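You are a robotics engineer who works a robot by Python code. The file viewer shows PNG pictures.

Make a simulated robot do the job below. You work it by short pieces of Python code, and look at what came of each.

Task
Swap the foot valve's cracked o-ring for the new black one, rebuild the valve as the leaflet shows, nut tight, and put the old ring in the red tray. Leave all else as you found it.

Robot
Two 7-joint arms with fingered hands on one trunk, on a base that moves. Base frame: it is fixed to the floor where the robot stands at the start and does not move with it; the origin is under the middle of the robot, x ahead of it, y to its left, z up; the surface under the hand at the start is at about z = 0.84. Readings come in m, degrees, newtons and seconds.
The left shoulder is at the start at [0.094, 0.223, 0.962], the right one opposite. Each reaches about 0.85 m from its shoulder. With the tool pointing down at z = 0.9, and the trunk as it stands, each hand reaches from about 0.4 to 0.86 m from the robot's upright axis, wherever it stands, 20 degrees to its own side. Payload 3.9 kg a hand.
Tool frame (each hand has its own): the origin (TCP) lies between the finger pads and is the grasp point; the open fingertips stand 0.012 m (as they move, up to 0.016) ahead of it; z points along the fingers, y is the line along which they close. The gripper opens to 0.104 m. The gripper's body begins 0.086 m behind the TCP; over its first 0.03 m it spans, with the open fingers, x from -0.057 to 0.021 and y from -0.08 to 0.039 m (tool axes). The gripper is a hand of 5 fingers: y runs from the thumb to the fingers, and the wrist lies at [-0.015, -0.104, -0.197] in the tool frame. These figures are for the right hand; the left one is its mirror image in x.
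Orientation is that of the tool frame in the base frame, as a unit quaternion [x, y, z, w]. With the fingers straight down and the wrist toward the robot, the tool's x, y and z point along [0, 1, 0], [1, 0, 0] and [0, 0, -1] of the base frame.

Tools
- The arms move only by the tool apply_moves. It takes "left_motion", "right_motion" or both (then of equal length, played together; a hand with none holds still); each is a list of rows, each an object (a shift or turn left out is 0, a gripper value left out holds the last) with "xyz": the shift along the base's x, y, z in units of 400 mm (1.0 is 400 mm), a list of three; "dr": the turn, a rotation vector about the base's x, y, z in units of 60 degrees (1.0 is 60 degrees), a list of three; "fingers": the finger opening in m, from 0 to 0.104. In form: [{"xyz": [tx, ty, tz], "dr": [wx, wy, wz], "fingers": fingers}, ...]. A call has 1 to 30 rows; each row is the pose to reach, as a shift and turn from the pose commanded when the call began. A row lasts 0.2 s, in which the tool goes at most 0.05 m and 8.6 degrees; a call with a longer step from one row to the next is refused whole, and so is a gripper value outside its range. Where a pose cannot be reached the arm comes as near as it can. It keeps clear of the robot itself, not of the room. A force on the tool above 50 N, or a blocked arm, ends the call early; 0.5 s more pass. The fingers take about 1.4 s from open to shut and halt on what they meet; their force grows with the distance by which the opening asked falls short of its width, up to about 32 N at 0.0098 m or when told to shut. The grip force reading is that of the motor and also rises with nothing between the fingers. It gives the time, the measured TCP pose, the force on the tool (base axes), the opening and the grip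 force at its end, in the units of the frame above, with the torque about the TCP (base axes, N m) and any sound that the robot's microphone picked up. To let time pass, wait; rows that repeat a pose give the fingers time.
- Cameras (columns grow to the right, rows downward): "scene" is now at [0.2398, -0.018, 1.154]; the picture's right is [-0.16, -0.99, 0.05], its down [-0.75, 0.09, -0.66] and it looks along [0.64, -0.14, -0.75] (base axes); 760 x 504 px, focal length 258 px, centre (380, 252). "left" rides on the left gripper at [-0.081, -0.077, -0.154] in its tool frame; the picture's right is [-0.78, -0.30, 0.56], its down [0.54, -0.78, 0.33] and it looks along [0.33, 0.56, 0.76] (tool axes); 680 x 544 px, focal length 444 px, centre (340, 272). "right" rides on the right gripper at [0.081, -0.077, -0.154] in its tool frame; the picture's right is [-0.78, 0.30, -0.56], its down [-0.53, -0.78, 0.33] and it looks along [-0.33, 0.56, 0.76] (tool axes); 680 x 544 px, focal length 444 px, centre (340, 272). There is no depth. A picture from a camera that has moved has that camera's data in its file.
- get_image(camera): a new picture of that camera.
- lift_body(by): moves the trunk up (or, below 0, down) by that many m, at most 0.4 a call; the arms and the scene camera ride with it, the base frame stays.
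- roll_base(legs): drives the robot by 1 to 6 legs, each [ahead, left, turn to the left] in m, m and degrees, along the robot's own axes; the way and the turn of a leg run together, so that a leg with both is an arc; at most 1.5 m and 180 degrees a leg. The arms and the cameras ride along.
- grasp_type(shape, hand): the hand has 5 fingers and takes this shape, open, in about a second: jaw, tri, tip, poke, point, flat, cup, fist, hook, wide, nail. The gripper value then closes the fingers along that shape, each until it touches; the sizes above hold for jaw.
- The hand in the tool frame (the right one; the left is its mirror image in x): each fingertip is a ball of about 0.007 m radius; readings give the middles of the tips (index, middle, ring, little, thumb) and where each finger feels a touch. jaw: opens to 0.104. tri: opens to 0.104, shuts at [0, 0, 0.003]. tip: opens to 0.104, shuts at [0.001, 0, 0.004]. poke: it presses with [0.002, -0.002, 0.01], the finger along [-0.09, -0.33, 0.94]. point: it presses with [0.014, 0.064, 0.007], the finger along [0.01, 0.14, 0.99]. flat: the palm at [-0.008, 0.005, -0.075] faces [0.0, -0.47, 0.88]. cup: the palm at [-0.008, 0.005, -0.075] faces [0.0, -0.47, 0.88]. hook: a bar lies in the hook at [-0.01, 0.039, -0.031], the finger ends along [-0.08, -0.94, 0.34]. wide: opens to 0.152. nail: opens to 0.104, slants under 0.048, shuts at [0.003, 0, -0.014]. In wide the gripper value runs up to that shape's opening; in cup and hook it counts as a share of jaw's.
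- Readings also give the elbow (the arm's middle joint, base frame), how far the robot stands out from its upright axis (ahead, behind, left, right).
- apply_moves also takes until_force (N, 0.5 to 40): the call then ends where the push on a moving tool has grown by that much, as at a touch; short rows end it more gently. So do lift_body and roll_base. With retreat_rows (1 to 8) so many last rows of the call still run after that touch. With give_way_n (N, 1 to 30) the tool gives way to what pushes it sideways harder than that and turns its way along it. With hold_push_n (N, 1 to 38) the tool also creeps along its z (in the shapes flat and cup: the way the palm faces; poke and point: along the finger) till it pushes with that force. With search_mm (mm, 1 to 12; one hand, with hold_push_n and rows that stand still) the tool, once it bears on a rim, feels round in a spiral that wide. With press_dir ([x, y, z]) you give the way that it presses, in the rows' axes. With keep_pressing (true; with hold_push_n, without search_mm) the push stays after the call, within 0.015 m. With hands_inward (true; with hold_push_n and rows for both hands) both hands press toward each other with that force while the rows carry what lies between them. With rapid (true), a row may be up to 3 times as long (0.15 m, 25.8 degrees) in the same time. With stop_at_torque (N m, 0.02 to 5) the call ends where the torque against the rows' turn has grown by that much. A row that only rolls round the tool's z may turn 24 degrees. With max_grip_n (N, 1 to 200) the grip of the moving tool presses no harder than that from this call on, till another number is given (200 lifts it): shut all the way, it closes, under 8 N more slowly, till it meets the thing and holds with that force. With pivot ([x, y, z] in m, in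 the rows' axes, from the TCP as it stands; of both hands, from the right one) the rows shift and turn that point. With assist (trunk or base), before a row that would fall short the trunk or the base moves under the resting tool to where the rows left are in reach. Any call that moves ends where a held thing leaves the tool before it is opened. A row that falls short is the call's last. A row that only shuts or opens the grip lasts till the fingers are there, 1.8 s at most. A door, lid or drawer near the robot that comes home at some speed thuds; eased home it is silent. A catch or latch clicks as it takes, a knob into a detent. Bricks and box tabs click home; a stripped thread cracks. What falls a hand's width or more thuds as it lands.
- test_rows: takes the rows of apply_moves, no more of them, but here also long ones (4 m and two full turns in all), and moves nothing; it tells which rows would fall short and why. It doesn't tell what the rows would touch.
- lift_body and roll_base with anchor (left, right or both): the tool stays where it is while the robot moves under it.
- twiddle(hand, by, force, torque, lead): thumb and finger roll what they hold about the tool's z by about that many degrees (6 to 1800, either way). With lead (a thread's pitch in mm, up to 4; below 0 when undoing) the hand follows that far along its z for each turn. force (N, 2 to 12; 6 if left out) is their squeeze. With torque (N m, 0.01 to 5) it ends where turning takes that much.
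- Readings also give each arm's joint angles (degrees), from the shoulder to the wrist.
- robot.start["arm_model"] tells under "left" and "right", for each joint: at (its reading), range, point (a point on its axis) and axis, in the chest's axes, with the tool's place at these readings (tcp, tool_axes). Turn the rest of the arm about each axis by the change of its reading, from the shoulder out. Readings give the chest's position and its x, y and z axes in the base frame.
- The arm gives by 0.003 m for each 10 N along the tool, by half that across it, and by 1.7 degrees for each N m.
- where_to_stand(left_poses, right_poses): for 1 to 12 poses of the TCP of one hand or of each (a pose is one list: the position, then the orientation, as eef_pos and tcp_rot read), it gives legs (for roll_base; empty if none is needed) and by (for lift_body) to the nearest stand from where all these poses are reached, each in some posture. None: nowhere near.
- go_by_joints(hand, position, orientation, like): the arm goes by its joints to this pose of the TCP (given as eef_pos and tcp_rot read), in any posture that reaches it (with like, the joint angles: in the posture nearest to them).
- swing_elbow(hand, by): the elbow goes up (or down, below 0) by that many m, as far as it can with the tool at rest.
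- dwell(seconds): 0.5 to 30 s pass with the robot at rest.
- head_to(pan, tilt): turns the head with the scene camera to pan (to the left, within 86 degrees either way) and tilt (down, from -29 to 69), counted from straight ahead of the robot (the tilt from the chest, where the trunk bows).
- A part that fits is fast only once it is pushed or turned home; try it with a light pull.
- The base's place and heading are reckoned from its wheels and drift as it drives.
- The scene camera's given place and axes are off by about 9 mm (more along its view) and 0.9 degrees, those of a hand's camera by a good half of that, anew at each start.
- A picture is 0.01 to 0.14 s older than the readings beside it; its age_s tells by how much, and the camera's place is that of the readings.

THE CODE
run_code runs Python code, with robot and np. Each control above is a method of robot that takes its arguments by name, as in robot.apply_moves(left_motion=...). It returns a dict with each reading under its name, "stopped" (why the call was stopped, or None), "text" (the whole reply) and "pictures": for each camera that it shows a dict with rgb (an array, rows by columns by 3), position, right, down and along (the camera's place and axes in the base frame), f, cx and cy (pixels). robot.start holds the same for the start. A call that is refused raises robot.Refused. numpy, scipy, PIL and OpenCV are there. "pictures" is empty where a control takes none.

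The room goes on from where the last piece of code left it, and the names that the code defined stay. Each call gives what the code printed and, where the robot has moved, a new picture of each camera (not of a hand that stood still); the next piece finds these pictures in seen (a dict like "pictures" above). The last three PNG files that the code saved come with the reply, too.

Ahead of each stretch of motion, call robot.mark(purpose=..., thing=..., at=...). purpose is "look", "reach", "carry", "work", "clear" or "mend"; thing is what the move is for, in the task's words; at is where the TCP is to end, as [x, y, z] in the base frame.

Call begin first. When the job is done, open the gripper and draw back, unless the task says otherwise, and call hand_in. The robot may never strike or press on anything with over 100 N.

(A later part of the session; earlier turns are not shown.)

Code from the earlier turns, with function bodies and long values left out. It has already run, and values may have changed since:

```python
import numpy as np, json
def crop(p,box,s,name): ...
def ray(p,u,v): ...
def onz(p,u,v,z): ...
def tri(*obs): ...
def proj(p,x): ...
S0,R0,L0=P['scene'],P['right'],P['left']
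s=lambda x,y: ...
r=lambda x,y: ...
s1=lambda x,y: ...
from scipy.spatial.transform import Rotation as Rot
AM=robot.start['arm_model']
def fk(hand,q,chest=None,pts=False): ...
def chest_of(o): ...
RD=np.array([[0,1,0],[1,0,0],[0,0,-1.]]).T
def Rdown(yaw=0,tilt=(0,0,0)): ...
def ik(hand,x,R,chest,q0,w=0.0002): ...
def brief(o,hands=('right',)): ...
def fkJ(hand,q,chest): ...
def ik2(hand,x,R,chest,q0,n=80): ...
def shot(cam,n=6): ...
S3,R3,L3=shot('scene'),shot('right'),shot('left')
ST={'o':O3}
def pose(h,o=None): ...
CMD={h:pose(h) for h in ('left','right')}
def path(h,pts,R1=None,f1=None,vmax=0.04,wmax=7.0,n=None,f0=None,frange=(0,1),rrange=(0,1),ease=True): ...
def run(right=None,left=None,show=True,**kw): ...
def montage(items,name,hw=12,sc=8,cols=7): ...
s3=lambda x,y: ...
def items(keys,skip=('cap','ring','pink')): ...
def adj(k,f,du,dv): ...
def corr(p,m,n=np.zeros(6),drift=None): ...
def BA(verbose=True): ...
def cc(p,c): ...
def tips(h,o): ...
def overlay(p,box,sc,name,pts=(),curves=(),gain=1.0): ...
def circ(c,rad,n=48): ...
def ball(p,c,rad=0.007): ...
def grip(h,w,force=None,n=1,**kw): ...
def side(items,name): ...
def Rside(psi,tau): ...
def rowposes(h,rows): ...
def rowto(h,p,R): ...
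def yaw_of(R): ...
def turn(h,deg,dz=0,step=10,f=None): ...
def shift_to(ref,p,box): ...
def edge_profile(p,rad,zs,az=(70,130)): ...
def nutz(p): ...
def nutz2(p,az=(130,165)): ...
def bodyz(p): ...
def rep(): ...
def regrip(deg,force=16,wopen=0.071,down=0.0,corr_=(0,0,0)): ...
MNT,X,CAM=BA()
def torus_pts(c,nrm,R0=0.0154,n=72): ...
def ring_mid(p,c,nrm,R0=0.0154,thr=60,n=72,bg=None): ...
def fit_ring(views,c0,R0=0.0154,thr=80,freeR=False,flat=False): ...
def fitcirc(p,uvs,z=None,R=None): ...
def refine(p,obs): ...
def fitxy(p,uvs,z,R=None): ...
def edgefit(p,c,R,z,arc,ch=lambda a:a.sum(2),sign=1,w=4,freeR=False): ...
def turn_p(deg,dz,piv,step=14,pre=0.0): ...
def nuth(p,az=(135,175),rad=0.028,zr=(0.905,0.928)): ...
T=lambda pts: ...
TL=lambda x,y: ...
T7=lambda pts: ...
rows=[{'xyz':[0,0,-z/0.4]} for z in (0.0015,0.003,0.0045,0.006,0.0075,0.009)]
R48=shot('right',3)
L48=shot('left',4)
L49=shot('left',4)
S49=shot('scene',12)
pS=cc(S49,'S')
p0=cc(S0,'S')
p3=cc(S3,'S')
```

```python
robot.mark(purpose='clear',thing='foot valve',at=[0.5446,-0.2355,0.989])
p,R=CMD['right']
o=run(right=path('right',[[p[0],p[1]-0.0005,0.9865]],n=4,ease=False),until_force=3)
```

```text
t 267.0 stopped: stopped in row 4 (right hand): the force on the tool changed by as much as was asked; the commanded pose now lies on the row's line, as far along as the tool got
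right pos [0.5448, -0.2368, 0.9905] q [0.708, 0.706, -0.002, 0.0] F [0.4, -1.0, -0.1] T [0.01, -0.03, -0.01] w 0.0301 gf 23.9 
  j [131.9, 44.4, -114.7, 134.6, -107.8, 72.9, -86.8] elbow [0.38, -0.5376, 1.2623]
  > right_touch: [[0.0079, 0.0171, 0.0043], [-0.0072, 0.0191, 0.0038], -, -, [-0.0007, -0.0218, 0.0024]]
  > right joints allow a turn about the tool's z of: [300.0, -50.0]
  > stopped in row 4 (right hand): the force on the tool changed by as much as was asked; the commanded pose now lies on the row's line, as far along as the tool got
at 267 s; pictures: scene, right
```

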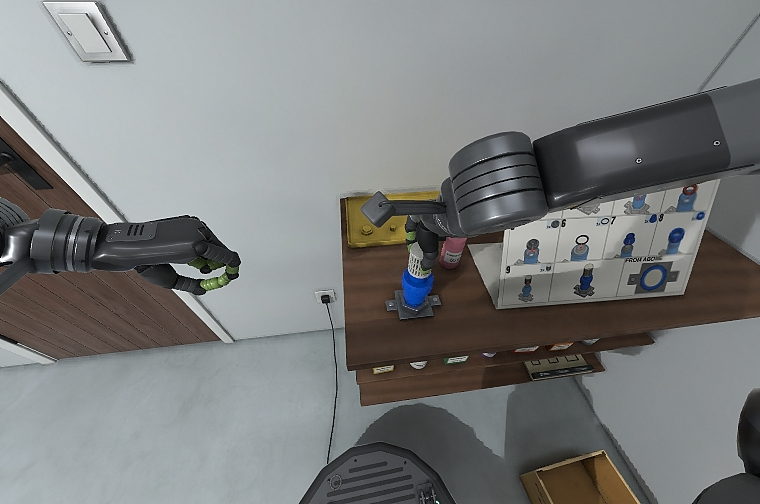

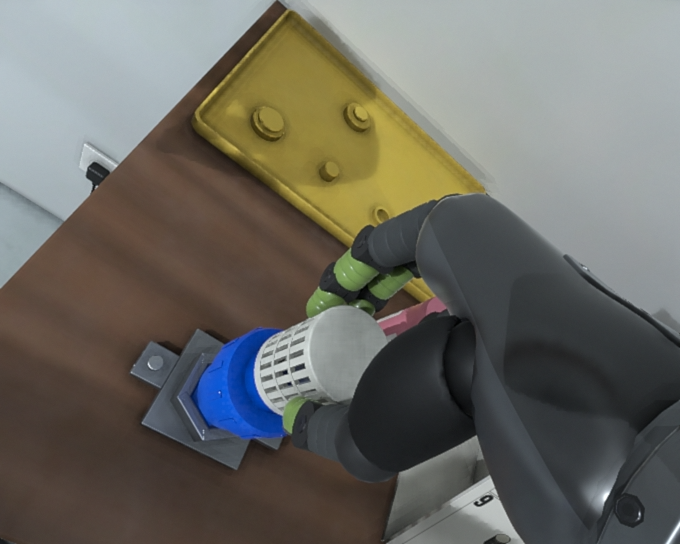

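```python
robot.mark(purpose='clear',thing='foot valve',at=[0.50,-0.37,1.12])
p,R=CMD['right']
rows=[{'xyz':[0,0,0],'fingers':0.06}]
r2=path('right',[[p[0],p[1],1.02],[p[0]-0.005,p[1]-0.01,1.05],[0.50,-0.37,1.12]],vmax=0.04)
o=run(right=rows+r2)
```

```text
t 270.8 stopped: None
right pos [0.4991, -0.3693, 1.1199] q [0.709, 0.706, -0.002, -0.001] F [-0.8, 0.4, -0.5] T [-0.03, 0.01, -0.01] w 0.0606 gf 0.1 
  j [150.7, 71.9, -105.4, 130.6, -84.0, 88.5, -121.9] elbow [0.2504, -0.6282, 1.216]
  > right joints allow a turn about the tool's z of: [270.0, -40.0]
at 271 s; pictures: scene, right
```

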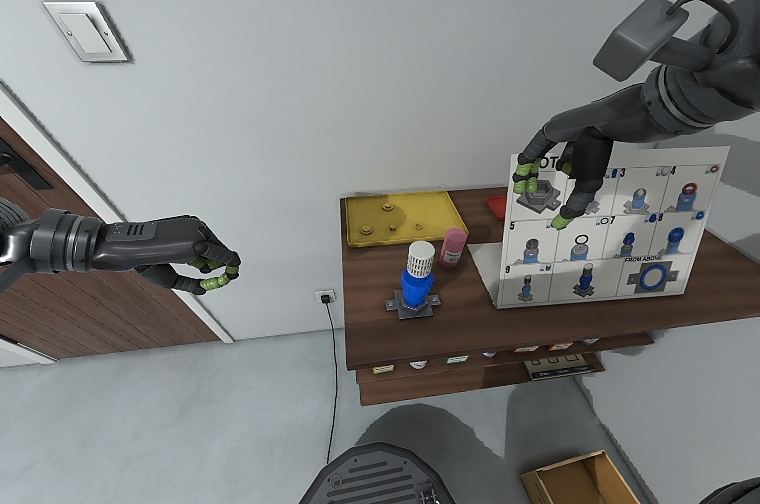

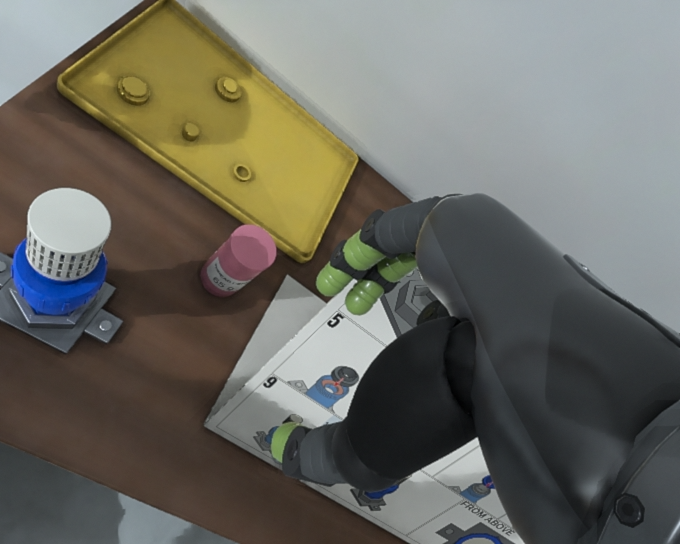

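```python
robot.mark(purpose='mend',thing='old ring',at=[0.28,0.0,0.35])
Sa=shot('scene',8)
o=robot.head_to(pan=10,tilt=69);ST['o']=o
Sb=shot('scene',8)
print(o['text'])
crop(Sb,(0,0,760,504),1.5,'a.png')
pa,pb=cc(Sa,'S'),cc(Sb,'S')
print(pa['position'],pb['position'])
crop(Sa,(290,430,470,504),6,'b.png')
```

```text
time: 272.1
left_eef_pos: [0.5186, 0.0582, 1.0082]
left_tcp_rot: [0.976, 0.13, 0.021, 0.175]
left_ft_force: [0.5, -0.4, -0.2]
left_wrist_torque: [0.02, 0.01, 0.01]
left_grip_width: 0.0
left_grip_force: 4.8
left_shape: nail
left_fingertips: [[-0.0038, 0.0041, -0.0138], [0.0084, -0.0013, -0.0565], [0.0257, -0.0052, -0.0636], [0.0364, -0.0064, -0.0693], [-0.0021, -0.0064, -0.0157]]
left_joint angles: [53.7, 66.4, -33.3, 123.8, 111.8, -61.3, -27.3]
left_elbow: [0.2897, 0.4199, 1.0388]
right_eef_pos: [0.4991, -0.3693, 1.1199]
right_tcp_rot: [0.709, 0.706, -0.002, -0.001]
right_ft_force: [-0.3, 0.1, 0.4]
right_wrist_torque: [0.01, 0.02, 0.0]
right_grip_width: 0.0606
right_grip_force: 0.1
right_shape: tri
right_fingertips: [[0.0087, 0.037, 0.0042], [-0.0096, 0.0373, 0.0038], [-0.025, -0.0076, -0.0564], [-0.0361, -0.0083, -0.0622], [-0.0004, -0.0376, 0.0033]]
right_joint angles: [150.7, 71.9, -105.4, 130.6, -84.0, 88.5, -121.9]
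right_elbow: [0.2504, -0.6282, 1.216]
trunk travel left (down, up): [-0.239, 0.153]
robot x, y, heading: [0.1393, -0.1015, 0.0]
stands out: [0.437, 0.399, 0.597, 0.598]
chest position: [0.1368, -0.1011, 1.1238]
chest axes: [[0.9964, 0.0021, -0.0851], [-0.0021, 1.0, 0.0001], [0.0851, 0.0001, 0.9964]]
head pan, tilt: [10.0, 68.8]
[ 0.2624 -0.1186  1.3139] [ 0.2244 -0.0933  1.2822]
at 272 s; pictures: scene, a.png, b.png
```

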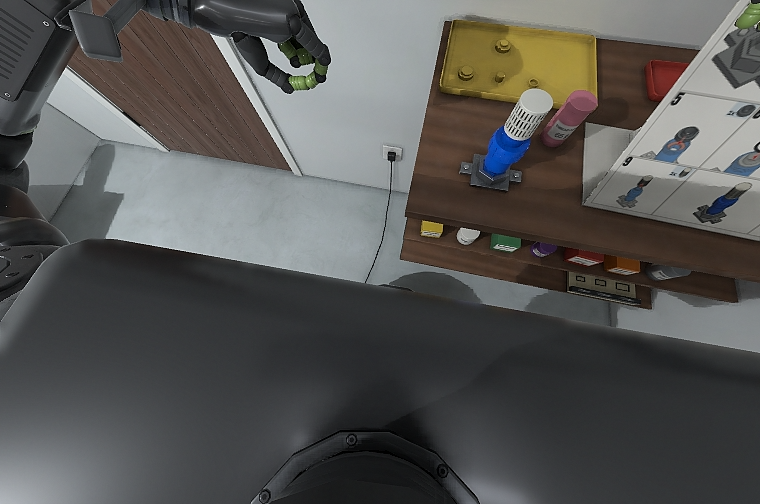

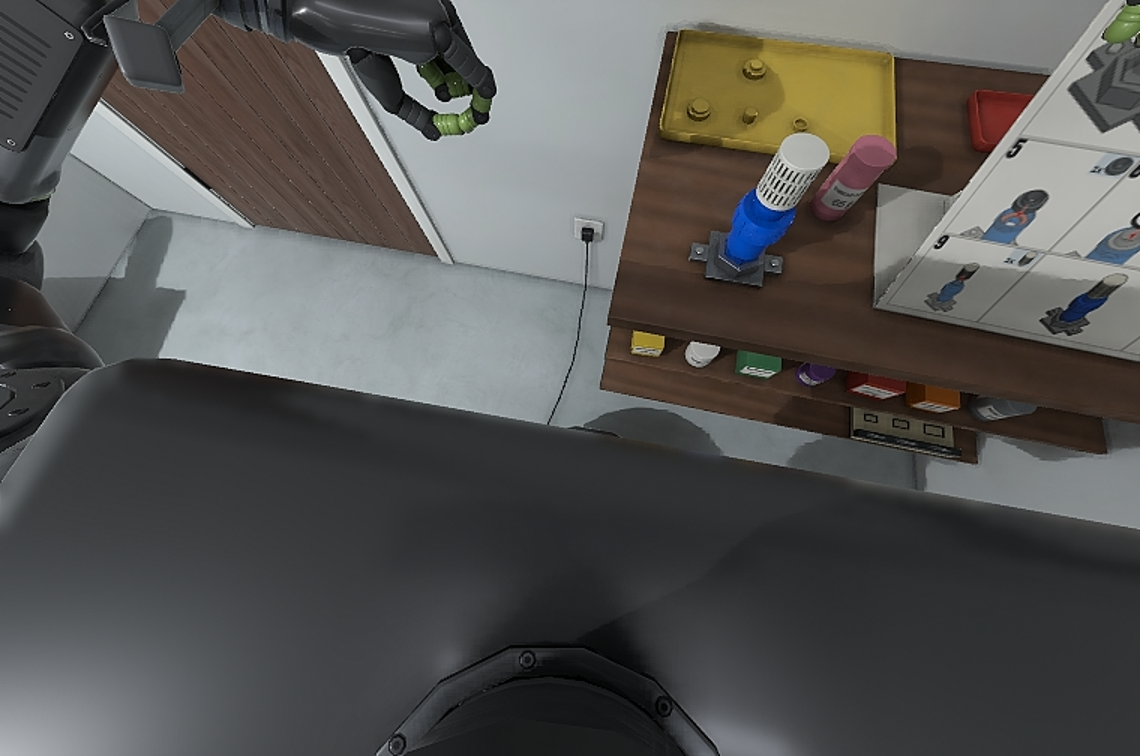

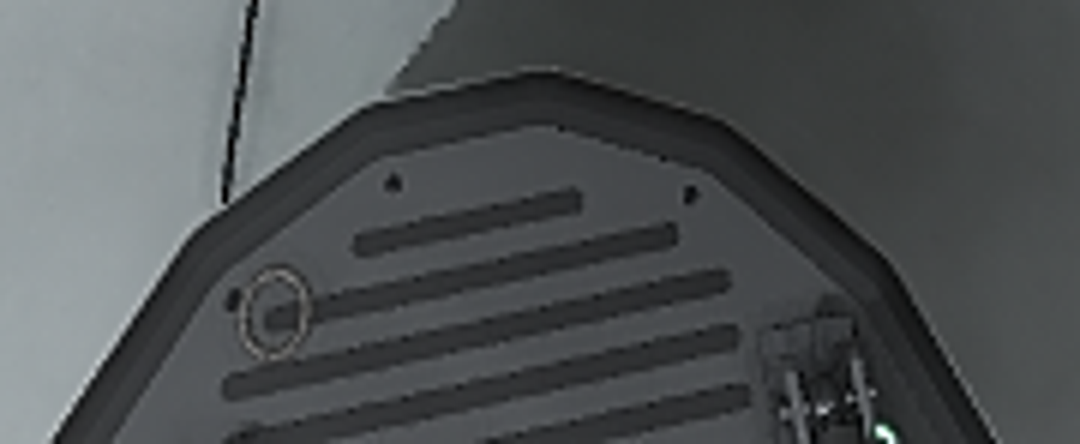

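```python
for nm,p in (('p0',p0),('p3',p3),('pS',pS),('pa',pa)):
    print(nm,np.round(p['position'],4),np.round(p['along'],3))
def sh(p,d):
    q=dict(p);q['position']=np.array(p['position'])+np.array(d);return q
p0s=sh(p0,[0.139,-0.1016,0])
print(tri((p0s,344.2,493.5),(pS,355.5,460.6)))
print(tri((p0s,407.2,497.3),(pS,405.2,462.6)))
print(tri((p3,356,463.3),(pS,355.5,460.6)))
for z in (0.2,0.3,0.4,0.5,0.6):
    c=onz(pa,335.8,482.2,z)
    cv=np.array([proj(pa,c+0.0156*np.array([np.cos(a),np.sin(a),0])) for a in np.linspace(0,6.28,60)])
    print(z,c.round(4),np.ptp(cv,axis=0).round(1), onz(pa,381,441.8,z).round(3))
```

```text
p0 [ 0.2362 -0.0208  1.1454] [ 0.649 -0.127 -0.75 ]
p3 [ 0.2597 -0.1203  1.3246] [ 0.685 -0.115 -0.719]
pS [ 0.2632 -0.1179  1.314 ] [ 0.679 -0.117 -0.725]
pa [ 0.2624 -0.1186  1.3139] [ 0.679 -0.116 -0.725]
(array([ 0.3573, -0.063 ,  0.266 ]), [0.0013252565594031184, 0.0013252565594030906])
(array([ 0.327 , -0.2165,  0.2705]), [0.0009597125896876575, 0.0009597125896877219])
(array([ 0.3713, -0.0538,  0.1133]), [0.0003492612253959409, 0.00034926122539590264])
0.2 [0.3192 0.0097 0.2   ] [ 9.8 13. ] [ 0.4   -0.151  0.2  ]
0.3 [ 0.3141 -0.0018  0.3   ] [10.7 14.2] [ 0.387 -0.148  0.3  ]
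0.4 [ 0.309  -0.0133  0.4   ] [11.9 15.8] [ 0.375 -0.146  0.4  ]
0.5 [ 0.3039 -0.0248  0.5   ] [13.3 17.8] [ 0.363 -0.143  0.5  ]
0.6 [ 0.2988 -0.0363  0.6   ] [15.2 20.2] [ 0.35 -0.14  0.6 ]
at 272 s; pictures: none, as the robot has not moved
```

```python
RING=onz(pa,335.8,482.2,0.272);print(RING)
CMD['left']=pose('left')
def quat(R): return list(map(float,Rot.from_matrix(R).as_quat()))
for yaw in (0,-45,-90,-135,180,90):
  for z in (0.40,0.275):
    R=Rdown(yaw)
    try:
        r=robot.where_to_stand(left_poses=[[float(RING[0]),float(RING[1]),z]+quat(R)])
        print(yaw,z,r['text'][:300])
    except Exception as e: print(yaw,z,'ERR',e)
```

```text
[0.3155 0.0014 0.272 ]
0 0.4 legs: []
by: -0.1
0 0.275 legs: []
by: -0.2
-45 0.4 legs: []
by: -0.1
-45 0.275 legs: []
by: -0.2
-90 0.4 legs: []
by: -0.1
-90 0.275 legs: []
by: -0.2
-135 0.4 legs: []
by: -0.1
-135 0.275 legs: []
by: -0.2
180 0.4 legs: []
by: -0.1
180 0.275 legs: []
by: -0.2
90 0.4 legs: []
by: -0.1
90 0.275 legs: []
by: -0.2
at 272 s; pictures: scene
```

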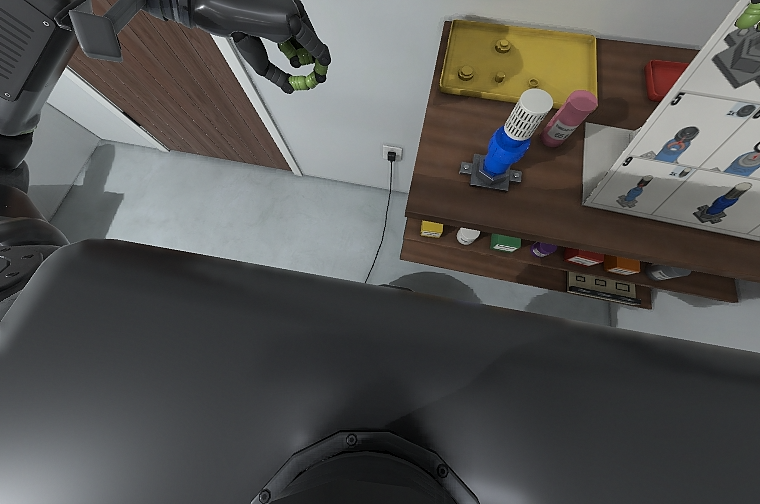

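```python
for yaw in (0,-60,-120):
    R=Rdown(yaw)
    rows=[rowto('left',[0.40,0.12,0.8],R),rowto('left',[0.35,0.05,0.6],R),rowto('left',[RING[0],RING[1],0.45],R),rowto('left',[RING[0],RING[1],0.35],R),rowto('left',[RING[0],RING[1],0.275],R)]
    try:
        r=robot.test_rows(left_motion=rows);print(yaw,r['text'],'\n')
    except Exception as e: print(yaw,'ERR',e)
```

```text
0 left hand would fall short: row 1, 2, 3, 4, 5 (row 1: joint 4 at its end (1 is at the shoulder); short by 0.155 m and 48.0 degrees; the last pose is in reach with the trunk moved by -0.1 m; with assist the robot looks for a place from which the rows are in reach)
left fingertips at the last pose, as now bent (base frame): [[0.32, -0.002, 0.289], [0.315, 0.01, 0.332], [0.312, 0.027, 0.339], [0.311, 0.038, 0.344], [0.31, 0.0, 0.291]] 

-60 left hand would fall short: row 5 (row 5: the arm is stretched; short by 0.024 m and 0.0 degrees; the last pose is in reach with the trunk moved by -0.1 m; with assist the robot looks for a place from which the rows are in reach)
left fingertips at the last pose, as now bent (base frame): [[0.315, -0.002, 0.289], [0.323, 0.008, 0.332], [0.336, 0.019, 0.339], [0.345, 0.025, 0.344], [0.311, 0.007, 0.291]] 

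-120 left hand would fall short: row 5 (row 5: the arm is stretched; short by 0.051 m and 0.0 degrees; the last pose is in reach with the trunk moved by -0.1 m; with assist the robot looks for a place from which the rows are in reach)
left fingertips at the last pose, as now bent (base frame): [[0.312, 0.002, 0.289], [0.325, 0.0, 0.332], [0.341, -0.006, 0.339], [0.351, -0.011, 0.344], [0.318, 0.009, 0.291]]
at 272 s; pictures: scene
```

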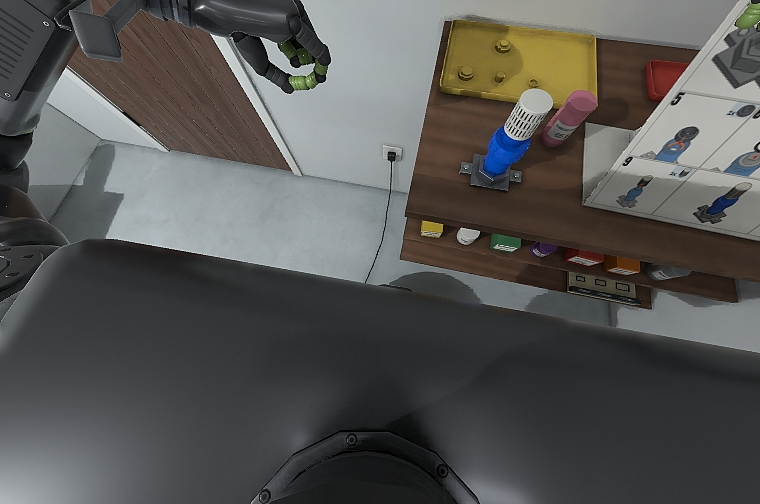

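```python
for uv in ((575,378),(610,436),(648,500),(522,473),(606,450),(640,503)):
    print(uv,onz(pa,*uv,0).round(3))
print({h:AM[h]['range'] for h in AM})
print('start right',robot.start['right_eef_pos'],robot.start['right_tcp_rot'],robot.start['right_joint angles'])
print('start left',robot.start['left_eef_pos'],robot.start['left_tcp_rot'],robot.start['left_joint angles'])
CMD['left']=pose('left');CMD['right']=pose('right')
for yaw in (-45,-60,-75,-90):
    RL=Rdown(yaw)
    L=path('left',[[0.47,0.10,0.82],[0.38,0.06,0.66],[0.335,0.02,0.55]],R1=RL,vmax=0.045)
    r=robot.test_rows(left_motion=L);print(yaw,len(L),r['text'][:400],'\n')
for tgt,Rr in (([0.30,-0.62,0.98],Rdown(-30)),([0.33,-0.62,0.98],Rdown(-45)),([0.32,-0.60,1.05],Rdown(-40,(0,0,0)))):
    Rw=path('right',[[0.44,-0.50,1.08],tgt],R1=Rr,vmax=0.04)
    r=robot.test_rows(right_motion=Rw);print(tgt,len(Rw),r['text'][:400],'\n')
```

```text
(575, 378) [ 0.519 -1.121  0.   ]
(610, 436) [ 0.288 -1.111  0.   ]
(648, 500) [ 0.093 -1.1    0.   ]
(522, 473) [ 0.239 -0.681  0.   ]
(606, 450) [ 0.249 -1.059  0.   ]
(640, 503) [ 0.091 -1.064  0.   ]
{'left': [[-66.0, 170.0], [-23.0, 147.0], [-147.0, 147.0], [2.0, 144.0], [-164.0, 164.0], [-115.0, 115.0], [-172.0, 172.0]], 'right': [[-66.0, 170.0], [-23.0, 147.0], [-147.0, 147.0], [2.0, 144.0], [-164.0, 164.0], [-115.0, 115.0], [-172.0, 172.0]]}
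start right [0.4176, -0.287, 1.0785] [0.707, 0.707, -0.001, 0.0] [138.1, 60.7, -58.6, 111.0, -83.2, 115.3, -129.0]
start left [0.5961, 0.0976, 1.0895] [0.707, 0.707, -0.001, 0.0] [124.3, 15.9, -50.0, 74.9, 59.7, -115.4, 45.1]
-45 15 every row is in reach
left fingertips at the last pose, as now bent (base frame): [[0.336, 0.016, 0.564], [0.34, 0.028, 0.607], [0.35, 0.042, 0.614], [0.357, 0.05, 0.619], [0.33, 0.024, 0.566]] 

-60 15 every row is in reach
left fingertips at the last pose, as now bent (base frame): [[0.334, 0.016, 0.564], [0.342, 0.026, 0.607], [0.355, 0.037, 0.614], [0.364, 0.044, 0.619], [0.331, 0.026, 0.566]] 

-75 15 every row is in reach
left fingertips at the last pose, as now bent (base frame): [[0.333, 0.017, 0.564], [0.343, 0.025, 0.607], [0.359, 0.032, 0.614], [0.369, 0.036, 0.619], [0.332, 0.027, 0.566]] 

-90 15 every row is in reach
left fingertips at the last pose, as now bent (base frame): [[0.332, 0.018, 0.564], [0.344, 0.023, 0.607], [0.361, 0.026, 0.614], [0.372, 0.027, 0.619], [0.334, 0.028, 0.566]] 

[0.3, -0.62, 0.98] 12 every row is in reach
right fingertips at the last pose, as now bent (base frame): [[0.337, -0.63, 0.975], [0.328, -0.646, 0.975], [0.282, -0.638, 1.035], [0.275, -0.647, 1.041], [0.267, -0.601, 0.976]] 

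[0.33, -0.62, 0.98] 11 every row is in reach
right fingertips at the last pose, as now bent (base frame): [[0.363, -0.639, 0.975], [0.35, -0.652, 0.975], [0.308, -0.632, 1.035], [0.299, -0.64, 1.041], [0.303, -0.593, 0.976]] 

[0.32, -0.6, 1.05] 10 every row is in reach
right fingertips at the last pose, as now bent (base frame): [[0.355, -0.617, 1.045], [0.343, -0.63, 1.045], [0.299, -0.614, 1.105], [0.291, -0.622, 1.111], [0.291, -0.575, 1.046]]
at 272 s; pictures: scene
```

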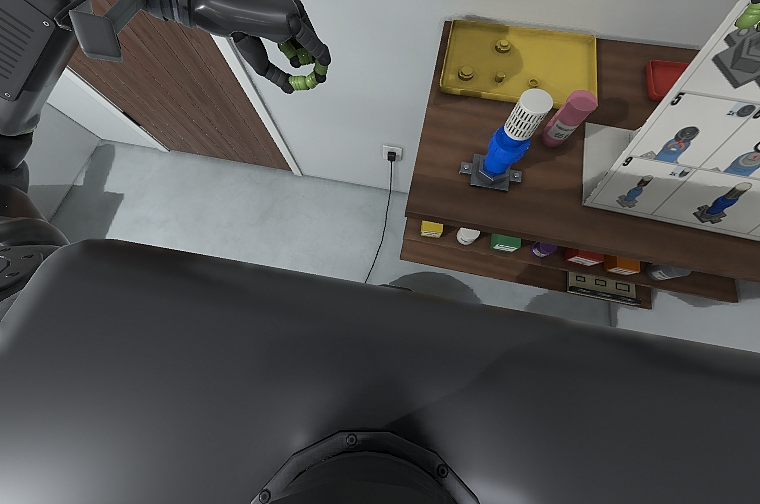

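```python
robot.mark(purpose='mend',thing='old ring',at=[0.33,0.01,0.54])
RL=Rdown(-75)
L=path('left',[[0.47,0.10,0.82],[0.38,0.06,0.66],[0.33,0.01,0.54]],R1=RL,f1=0.03,vmax=0.042)
Rw=path('right',[[0.44,-0.50,1.10],[0.31,-0.62,1.05]],R1=Rdown(-40),n=len(L))
r=robot.test_rows(left_motion=L,right_motion=Rw);print(r['text'][:200])
if 'fall short' not in r['text']:
    o=run(left=L,right=Rw)
```

```text
every row is in reach
left fingertips at the last pose, as now bent (base frame): [[0.328, 0.007, 0.554], [0.338, 0.015, 0.597], [0.354, 0.022, 0.604], [0.364, 0.026, 0.609], [0.327, 0.017, 0.556]]
ri
t 276.6 stopped: None
right pos [0.3095, -0.6208, 1.0496] q [0.906, 0.422, 0.002, 0.0] F [0.2, 0.6, -0.4] T [0.0, -0.01, -0.02] w 0.0606 gf 0.0 
  j [116.4, 130.6, -65.7, 135.5, -96.2, 100.5, -142.5] elbow [-0.0114, -0.5847, 1.0556]
left pos [0.3324, 0.0106, 0.54] q [0.991, 0.132, 0.0, -0.002] F [0.1, -0.3, 0.4] T [0.02, 0.02, 0.05] w 0.0296 gf 0.1 
  j [2.3, 44.9, -59.2, 106.7, 38.8, -32.1, -28.6] elbow [0.1716, 0.3425, 0.8757]
  > left joints allow a turn about the tool's z of: [230.0, -60.0]
  > right joints allow a turn about the tool's z of: [320.0, -20.0]
at 277 s; pictures: scene, right, left
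```

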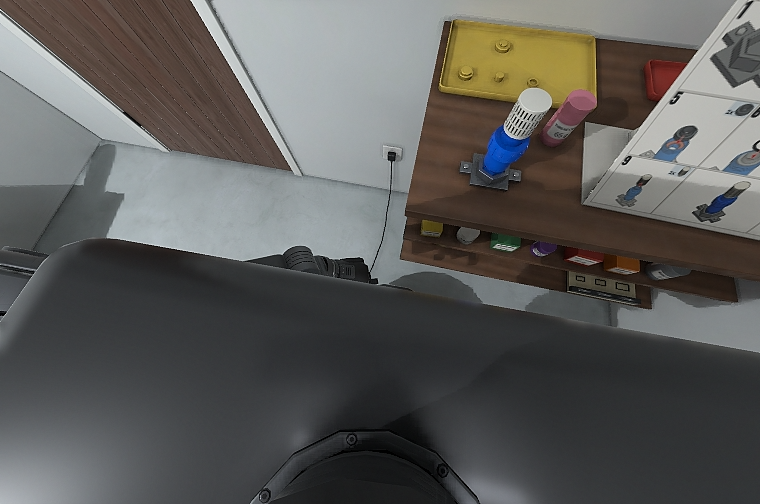

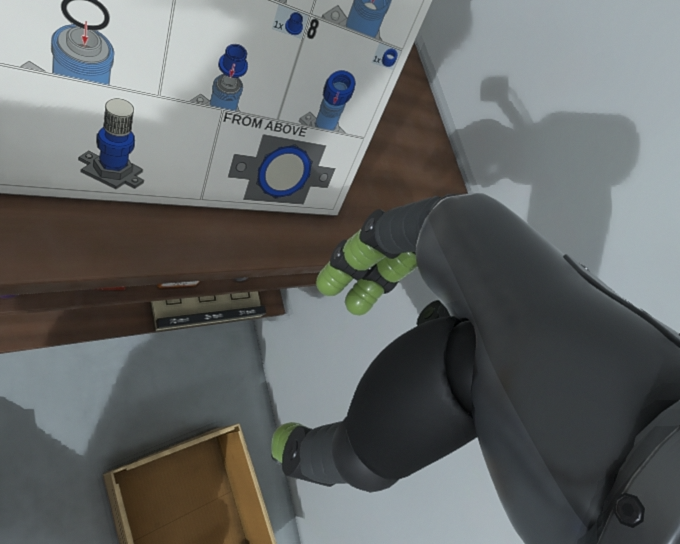

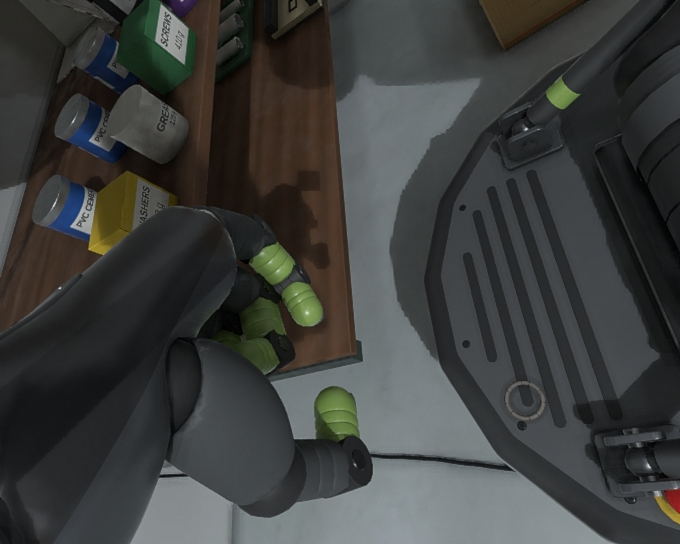

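```python
L60=shot('left',8);pL60=cc(L60,'L')
x,e=tri((pL60,525.5,401.5),(pa,335.8,482.2));print(x,e)
for uv in ((635,460),(597,432),(605,497),(680,462),(680,500),(522,130),(562,92),(660,0),(612,150),(680,310)):
    print(uv,onz(pL60,*uv,0.28).round(3),onz(pL60,*uv,0.35).round(3))
print('right bracket',tri((pL60,522,130),(pa,427.5,498.5)))
print(pL60['position'])
crop(L60,(440,300,680,544),4,'a.png')
```

```text
[0.3168 0.004  0.2519] [0.0003602562160793474, 0.00036025621607935047]
(635, 460) [0.246 0.062 0.28 ] [0.243 0.062 0.35 ]
(597, 432) [0.265 0.039 0.28 ] [0.258 0.043 0.35 ]
(605, 497) [0.274 0.085 0.28 ] [0.266 0.081 0.35 ]
(680, 462) [0.219 0.066 0.28 ] [0.22  0.065 0.35 ]
(680, 500) [0.228 0.09  0.28 ] [0.227 0.085 0.35 ]
(522, 130) [ 0.242 -0.262  0.28 ] [ 0.239 -0.208  0.35 ]
(562, 92) [ 0.195 -0.285  0.28 ] [ 0.2   -0.227  0.35 ]
(660, 0) [ 0.09  -0.335  0.28 ] [ 0.113 -0.269  0.35 ]
(612, 150) [ 0.177 -0.197  0.28 ] [ 0.185 -0.154  0.35 ]
(680, 310) [ 0.181 -0.039  0.28 ] [ 0.189 -0.022  0.35 ]
right bracket (array([ 0.2392, -0.2593,  0.2838]), [0.0026546269286514485, 0.0026546269286515005])
[0.2255 0.061  0.7013]
at 277 s; pictures: a.png
```

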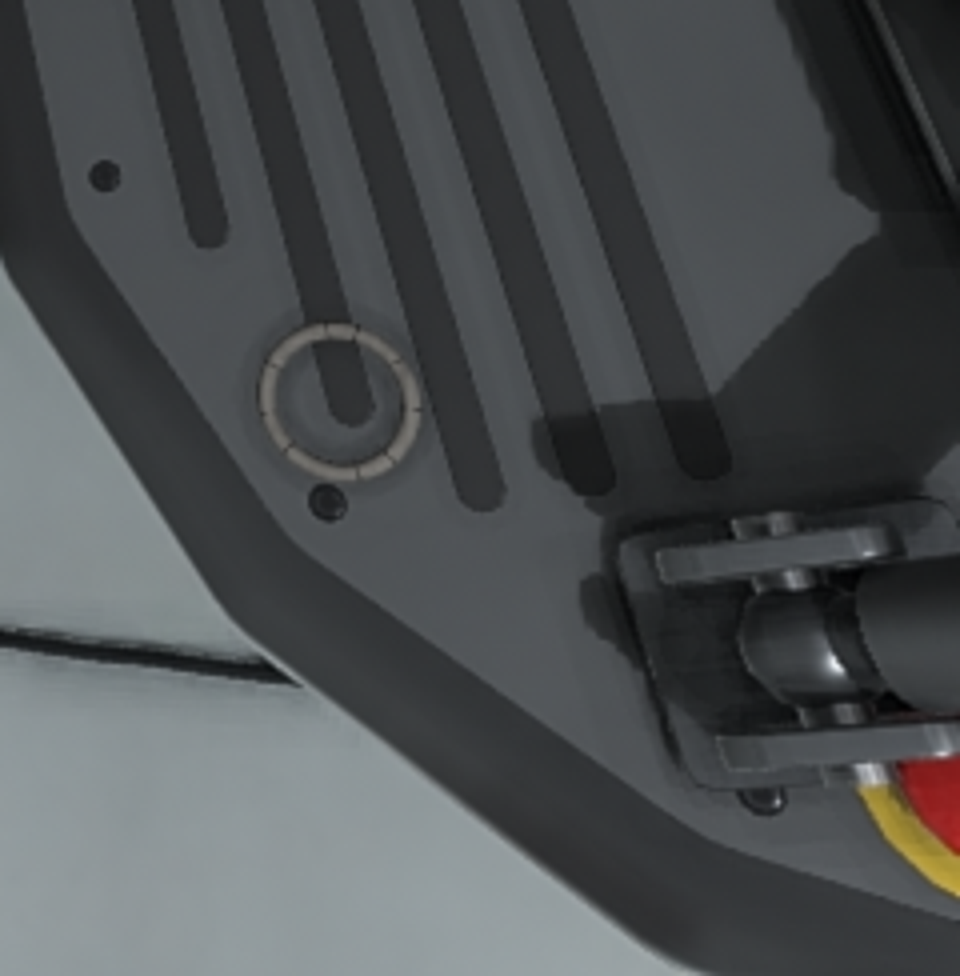

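```python
o=ST['o'];ch=chest_of(o);print(ch)
q=o['left_joint angles'];p,Rr,ps,J=fkJ('left',q,ch);print(p,np.round(ps,3))
print(robot.start['chest position'],robot.start['chest axes'])
print(X.keys())
# red tray corners from present views
crop(Sb,(620,40,720,120),8,'a.png')
```

```text
(array([ 0.1335, -0.102 ,  1.1234]), array([[ 0.9966, -0.0021,  0.0829],
       [ 0.0022,  1.    , -0.0007],
       [-0.0829,  0.0009,  0.9966]]))
[0.3299 0.0097 0.5415] [[0.17  0.053 1.12 ]
 [0.17  0.122 1.12 ]
 [0.167 0.192 1.051]
 [0.17  0.341 0.876]
 [0.219 0.275 0.82 ]
 [0.317 0.114 0.739]
 [0.325 0.082 0.695]]
[0.0588, -0.0013, 0.9724] [[0.9545, 0.0003, -0.2981], [0.0, 1.0, 0.0011], [0.2981, -0.0011, 0.9545]]
dict_keys(['bL', 'bR', 'cap', 'hFL', 'hFR', 'lBL', 'lF', 'lTL', 'p2', 'p3', 'p4', 'pink', 'ring', 'tBL'])
at 277 s; pictures: a.png
```

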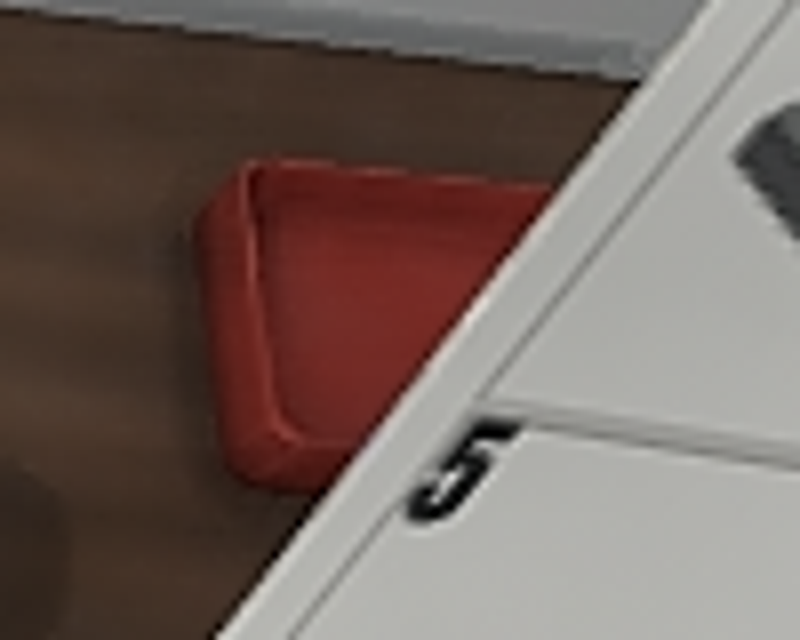

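```python
for uv,z in (((651,60.5),0.852),((656,95),0.852),((645,67),0.84),((650,100),0.84),((688,63),0.852)):
    print(uv,onz(pb,*uv,z).round(3))
print({k:np.round(v,3) for k,v in X.items()})
def chest_at(bx,by,hd,zc):
    xr=np.interp(zc,[0.87,0.972,1.124,1.28],[0.10,0.059,-0.004,-0.03]);bow=np.interp(zc,[0.87,0.972,1.124,1.28],[26,17.3,4.8,0])
    Rz=Rot.from_euler('z',hd,degrees=True).as_matrix()
    return np.array([bx,by,zc])+Rz@np.array([xr,0,0]),Rz@Rot.from_euler('y',bow,degrees=True).as_matrix()
def seg(a,b,n=12): return np.linspace(a,b,n)
def body(x,R,ps):
    S=[]
    for c in seg(ps[1],ps[3]): S.append((*c,0.06))
    for c in seg(ps[3],ps[5]): S.append((*c,0.055))
    for c in seg(ps[5],x+R@[0.015,-0.02,-0.086],6): S.append((*c,0.045))
    S.append((*(x+R@[-0.081,-0.077,-0.16]),0.04))
    S.append((*(x+R@[0.015,0.0,-0.06]),0.045))
    return np.array(S)
LF=np.array([[0.504+0.15*t,-0.408-0.01*t-s,0.84+0.266*t] for t in np.linspace(0,1,14) for s in np.linspace(0,0.44,23)])
VL=np.array([[0.545,-0.238,z] for z in np.linspace(0.85,0.99,8)]);CN=np.array([[0.649,-0.354,z] for z in np.linspace(0.85,0.915,4)])
from scipy.spatial.distance import cdist
def clear(S):
    d=lambda P,r:(cdist(S[:,:3],P).min(1)-S[:,3]).min()-r
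    on=(S[:,0]>0.40)&(S[:,1]<-0.05)
    return dict(leaf=d(LF,0.003),valve=d(VL,0.03),can=d(CN,0.025),wall=(0.96-S[:,0]-S[:,3]).min(),top=(S[:-1,2]-S[:-1,3]-0.85)[on[:-1]].min())
def Rtilt(yaw,t):
    a=Rot.from_euler('z',yaw,degrees=True).as_matrix()
    return a@Rot.from_euler('y',-t,degrees=True).as_matrix()@RD
print(Rtilt(0,20)[:,2])
res=[]
qs=[53.7,66.4,-33.3,123.8,111.8,-61.3,-27.3]
rg=np.array(AM['left']['range'])
for (bx,by,hd) in ((0.139,-0.1015,-55),(0.19,-0.15,-55),(0.19,-0.2,-45),(0.19,-0.2,-60),(0.19,-0.12,-65),(0.15,-0.22,-35)):
  for zc in (1.05,1.124,1.2):
    ch=chest_at(bx,by,hd,zc)
    for yaw in (-50,-70,-90):
      for t in (10,25,40):
        R=Rtilt(yaw,t);x=np.array([0.82,-0.585,0.862])
        q,e,ps=ik2('left',x,R,ch,[90,30,-40,70,70,-60,0])
        if e>2e-3: continue
        c=clear(body(x,R,ps));res.append((min(c.values()),bx,by,hd,zc,yaw,t,q.round(0),{k:round(float(v),3) for k,v in c.items()},ps[3].round(2)))
res.sort(key=lambda r:-r[0])
for r in res[:30]: print(*r[1:])
```

```text
(651, 60.5) [ 0.874 -0.557  0.852]
(656, 95) [ 0.778 -0.557  0.852]
(645, 67) [ 0.871 -0.556  0.84 ]
(650, 100) [ 0.778 -0.556  0.84 ]
(688, 63) [ 0.878 -0.632  0.852]
{'bL': array([ 0.547, -0.191,  0.851]), 'bR': array([ 0.543, -0.285,  0.851]), 'cap': array([ 0.544, -0.238,  1.008]), 'hFL': array([ 0.512, -0.202,  0.848]), 'hFR': array([ 0.51 , -0.271,  0.848]), 'lBL': array([ 0.504, -0.408,  0.843]), 'lF': array([ 0.697, -0.422,  0.841]), 'lTL': array([ 0.654, -0.418,  1.106]), 'p2': array([ 0.879, -0.246,  0.856]), 'p3': array([ 0.783, -0.242,  0.855]), 'p4': array([ 0.78 , -0.314,  0.849]), 'pink': array([ 0.649, -0.354,  0.928]), 'ring': array([ 0.785, -0.17 ,  0.855]), 'tBL': array([ 0.958, -0.108,  0.84 ])}
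[ 0.342   0.     -0.9397]
0.19 -0.2 -60 1.2 -70 10 [ 53.  44. -48.  67.  57. -42.   4.] {'leaf': 0.054, 'valve': 0.056, 'can': 0.081, 'wall': 0.084, 'top': 0.048} [ 0.68 -0.17  1.05]
0.19 -0.12 -65 1.2 -70 10 [ 58.  38. -49.  52.  58. -41.   1.] {'leaf': 0.054, 'valve': 0.061, 'can': 0.08, 'wall': 0.084, 'top': 0.048} [ 0.67 -0.17  1.06]
0.19 -0.12 -65 1.2 -90 10 [ 63.  33. -42.  35.  83. -48. -46.] {'leaf': 0.08, 'valve': 0.05, 'can': 0.093, 'wall': 0.07, 'top': 0.048} [ 0.66 -0.2   1.07]
0.19 -0.2 -60 1.2 -90 10 [ 55.  41. -43.  54.  83. -49. -39.] {'leaf': 0.08, 'valve': 0.047, 'can': 0.092, 'wall': 0.07, 'top': 0.048} [ 0.68 -0.19  1.05]
0.19 -0.12 -65 1.124 -70 10 [ 64.  44. -47.  64.  56. -51.   7.] {'leaf': 0.054, 'valve': 0.045, 'can': 0.069, 'wall': 0.084, 'top': 0.048} [ 0.69 -0.16  1.01]
0.19 -0.15 -55 1.2 -90 10 [ 71.  18. -43.  17.  85. -50. -58.] {'leaf': 0.059, 'valve': 0.044, 'can': 0.094, 'wall': 0.07, 'top': 0.048} [ 0.63 -0.23  1.1 ]
0.19 -0.15 -55 1.2 -70 10 [ 63.  26. -51.  45.  60. -41.  -7.] {'leaf': 0.054, 'valve': 0.044, 'can': 0.075, 'wall': 0.084, 'top': 0.048} [ 0.65 -0.18  1.06]
0.19 -0.2 -60 1.2 -50 10 [ 52.  43. -51.  73.  32. -51.  41.] {'leaf': 0.039, 'valve': 0.049, 'can': 0.063, 'wall': 0.09, 'top': 0.048} [ 0.68 -0.17  1.05]
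0.19 -0.15 -55 1.124 -70 25 [ 58.  37. -46.  69.  50. -35.   7.] {'leaf': 0.059, 'valve': 0.054, 'can': 0.043, 'wall': 0.09, 'top': 0.036} [ 0.67 -0.13  0.97]
0.19 -0.15 -55 1.124 -90 25 [ 62.  33. -38.  53.  88. -45. -46.] {'leaf': 0.096, 'valve': 0.037, 'can': 0.067, 'wall': 0.07, 'top': 0.036} [ 0.67 -0.15  0.98]
0.19 -0.15 -55 1.2 -70 25 [ 54.  32. -50.  56.  57. -24.  -3.] {'leaf': 0.059, 'valve': 0.056, 'can': 0.05, 'wall': 0.09, 'top': 0.036} [ 0.65 -0.14  1.03]
0.19 -0.2 -45 1.2 -70 25 [ 56.  25. -52.  54.  64. -25. -13.] {'leaf': 0.059, 'valve': 0.037, 'can': 0.044, 'wall': 0.09, 'top': 0.036} [ 0.63 -0.15  1.03]
0.19 -0.2 -60 1.124 -70 25 [ 47.  53. -41.  85.  49. -34.  16.] {'leaf': 0.059, 'valve': 0.042, 'can': 0.05, 'wall': 0.09, 'top': 0.036} [ 0.7  -0.12  0.98]
0.19 -0.2 -60 1.2 -70 25 [ 42.  48. -44.  74.  49. -24.  11.] {'leaf': 0.059, 'valve': 0.064, 'can': 0.055, 'wall': 0.09, 'top': 0.036} [ 0.68 -0.13  1.03]
0.19 -0.2 -60 1.2 -90 25 [ 45.  42. -34.  58.  99. -38. -55.] {'leaf': 0.096, 'valve': 0.045, 'can': 0.078, 'wall': 0.07, 'top': 0.036} [ 0.67 -0.16  1.02]
0.19 -0.12 -65 1.124 -70 25 [ 53.  48. -42.  74.  47. -34.  15.] {'leaf': 0.059, 'valve': 0.064, 'can': 0.05, 'wall': 0.09, 'top': 0.036} [ 0.7  -0.12  0.98]
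0.19 -0.12 -65 1.124 -90 25 [ 55.  44. -35.  59.  89. -41. -40.] {'leaf': 0.096, 'valve': 0.051, 'can': 0.077, 'wall': 0.07, 'top': 0.036} [ 0.69 -0.14  0.98]
0.19 -0.12 -65 1.2 -70 25 [ 48.  42. -45.  62.  49. -23.   9.] {'leaf': 0.059, 'valve': 0.074, 'can': 0.054, 'wall': 0.09, 'top': 0.036} [ 0.67 -0.13  1.03]
0.19 -0.12 -65 1.2 -90 25 [ 52.  36. -33.  43.  97. -38. -59.] {'leaf': 0.096, 'valve': 0.051, 'can': 0.077, 'wall': 0.07, 'top': 0.036} [ 0.66 -0.16  1.04]
0.19 -0.12 -65 1.124 -50 10 [ 65.  42. -51.  70.  35. -59.  39.] {'leaf': 0.039, 'valve': 0.036, 'can': 0.05, 'wall': 0.09, 'top': 0.048} [ 0.69 -0.17  1.  ]
0.19 -0.12 -65 1.2 -50 10 [ 58.  36. -51.  58.  31. -49.  39.] {'leaf': 0.036, 'valve': 0.052, 'can': 0.064, 'wall': 0.09, 'top': 0.048} [ 0.66 -0.18  1.05]
0.19 -0.2 -45 1.124 -70 25 [ 61.  30. -49.  68.  55. -35.  -0.] {'leaf': 0.059, 'valve': 0.038, 'can': 0.036, 'wall': 0.09, 'top': 0.036} [ 0.65 -0.14  0.97]
0.19 -0.12 -65 1.124 -90 10 [ 67.  40. -43.  51.  78. -55. -32.] {'leaf': 0.08, 'valve': 0.034, 'can': 0.08, 'wall': 0.07, 'top': 0.048} [ 0.69 -0.18  1.01]
0.19 -0.15 -55 1.124 -70 10 [ 69.  32. -51.  58.  57. -51.   2.] {'leaf': 0.054, 'valve': 0.033, 'can': 0.062, 'wall': 0.084, 'top': 0.048} [ 0.67 -0.17  1.01]
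0.19 -0.15 -55 1.2 -90 25 [ 59.  24. -35.  33.  97. -42. -67.] {'leaf': 0.096, 'valve': 0.031, 'can': 0.07, 'wall': 0.07, 'top': 0.036} [ 0.64 -0.18  1.05]
0.19 -0.2 -60 1.124 -90 25 [ 49.  50. -34.  71.  92. -42. -39.] {'leaf': 0.096, 'valve': 0.031, 'can': 0.077, 'wall': 0.07, 'top': 0.036} [ 0.69 -0.14  0.97]
0.19 -0.15 -55 1.2 -50 10 [ 62.  25. -54.  52.  32. -47.  33.] {'leaf': 0.03, 'valve': 0.036, 'can': 0.06, 'wall': 0.09, 'top': 0.048} [ 0.64 -0.19  1.06]
0.19 -0.2 -45 1.2 -70 10 [ 65.  19. -53.  43.  63. -41. -13.] {'leaf': 0.054, 'valve': 0.028, 'can': 0.071, 'wall': 0.084, 'top': 0.048} [ 0.63 -0.19  1.06]
0.19 -0.2 -60 1.124 -70 10 [ 59.  49. -46.  77.  58. -52.   9.] {'leaf': 0.054, 'valve': 0.027, 'can': 0.07, 'wall': 0.084, 'top': 0.048} [ 0.7  -0.16  1.  ]
0.19 -0.12 -65 1.05 -70 10 [ 74.  50. -45.  76.  57. -62.  12.] {'leaf': 0.054, 'valve': 0.027, 'can': 0.062, 'wall': 0.084, 'top': 0.043} [ 0.72 -0.17  0.95]
at 277 s; pictures: none, as the robot has not moved
```

```python
robot.mark(purpose='look',thing='room for the turn toward the red tray',at=[0.33,0.01,0.54])
o=robot.head_to(pan=-86,tilt=30);ST['o']=o
Sc=shot('scene',2);crop(Sc,(0,0,760,504),1.3,'a.png')
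robot.mark(purpose='mend',thing='old ring',at=[0.33,0.01,0.42])
o=robot.lift_body(by=-0.12);ST['o']=o;brief(o,('left','right'));print(o['chest position'])
CMD['left']=pose('left');CMD['right']=pose('right')
L61=shot('left',8);pL61=cc(L61,'L')
```

```text
t 280.8 stopped: None
left pos [0.3321, 0.0113, 0.4214] q [0.991, 0.132, 0.001, -0.001] F [0.3, -0.4, -0.1] T [-0.01, 0.02, 0.03] w 0.0296 gf 0.0 
  j [5.0, 48.2, -59.1, 113.7, 27.7, -31.1, -20.7] elbow [0.1943, 0.3563, 0.7575]
right pos [0.3096, -0.6201, 0.9284] q [0.906, 0.424, 0.003, -0.001] F [1.0, -0.8, -0.3] T [0.0, -0.03, -0.02] w 0.0606 gf 0.1 
  j [109.0, 146.7, -55.1, 134.9, -83.7, 85.8, -150.5] elbow [-0.0391, -0.5149, 0.9767]
[0.1851, -0.1011, 0.9954]
at 281 s; pictures: scene, right, left, a.png
```

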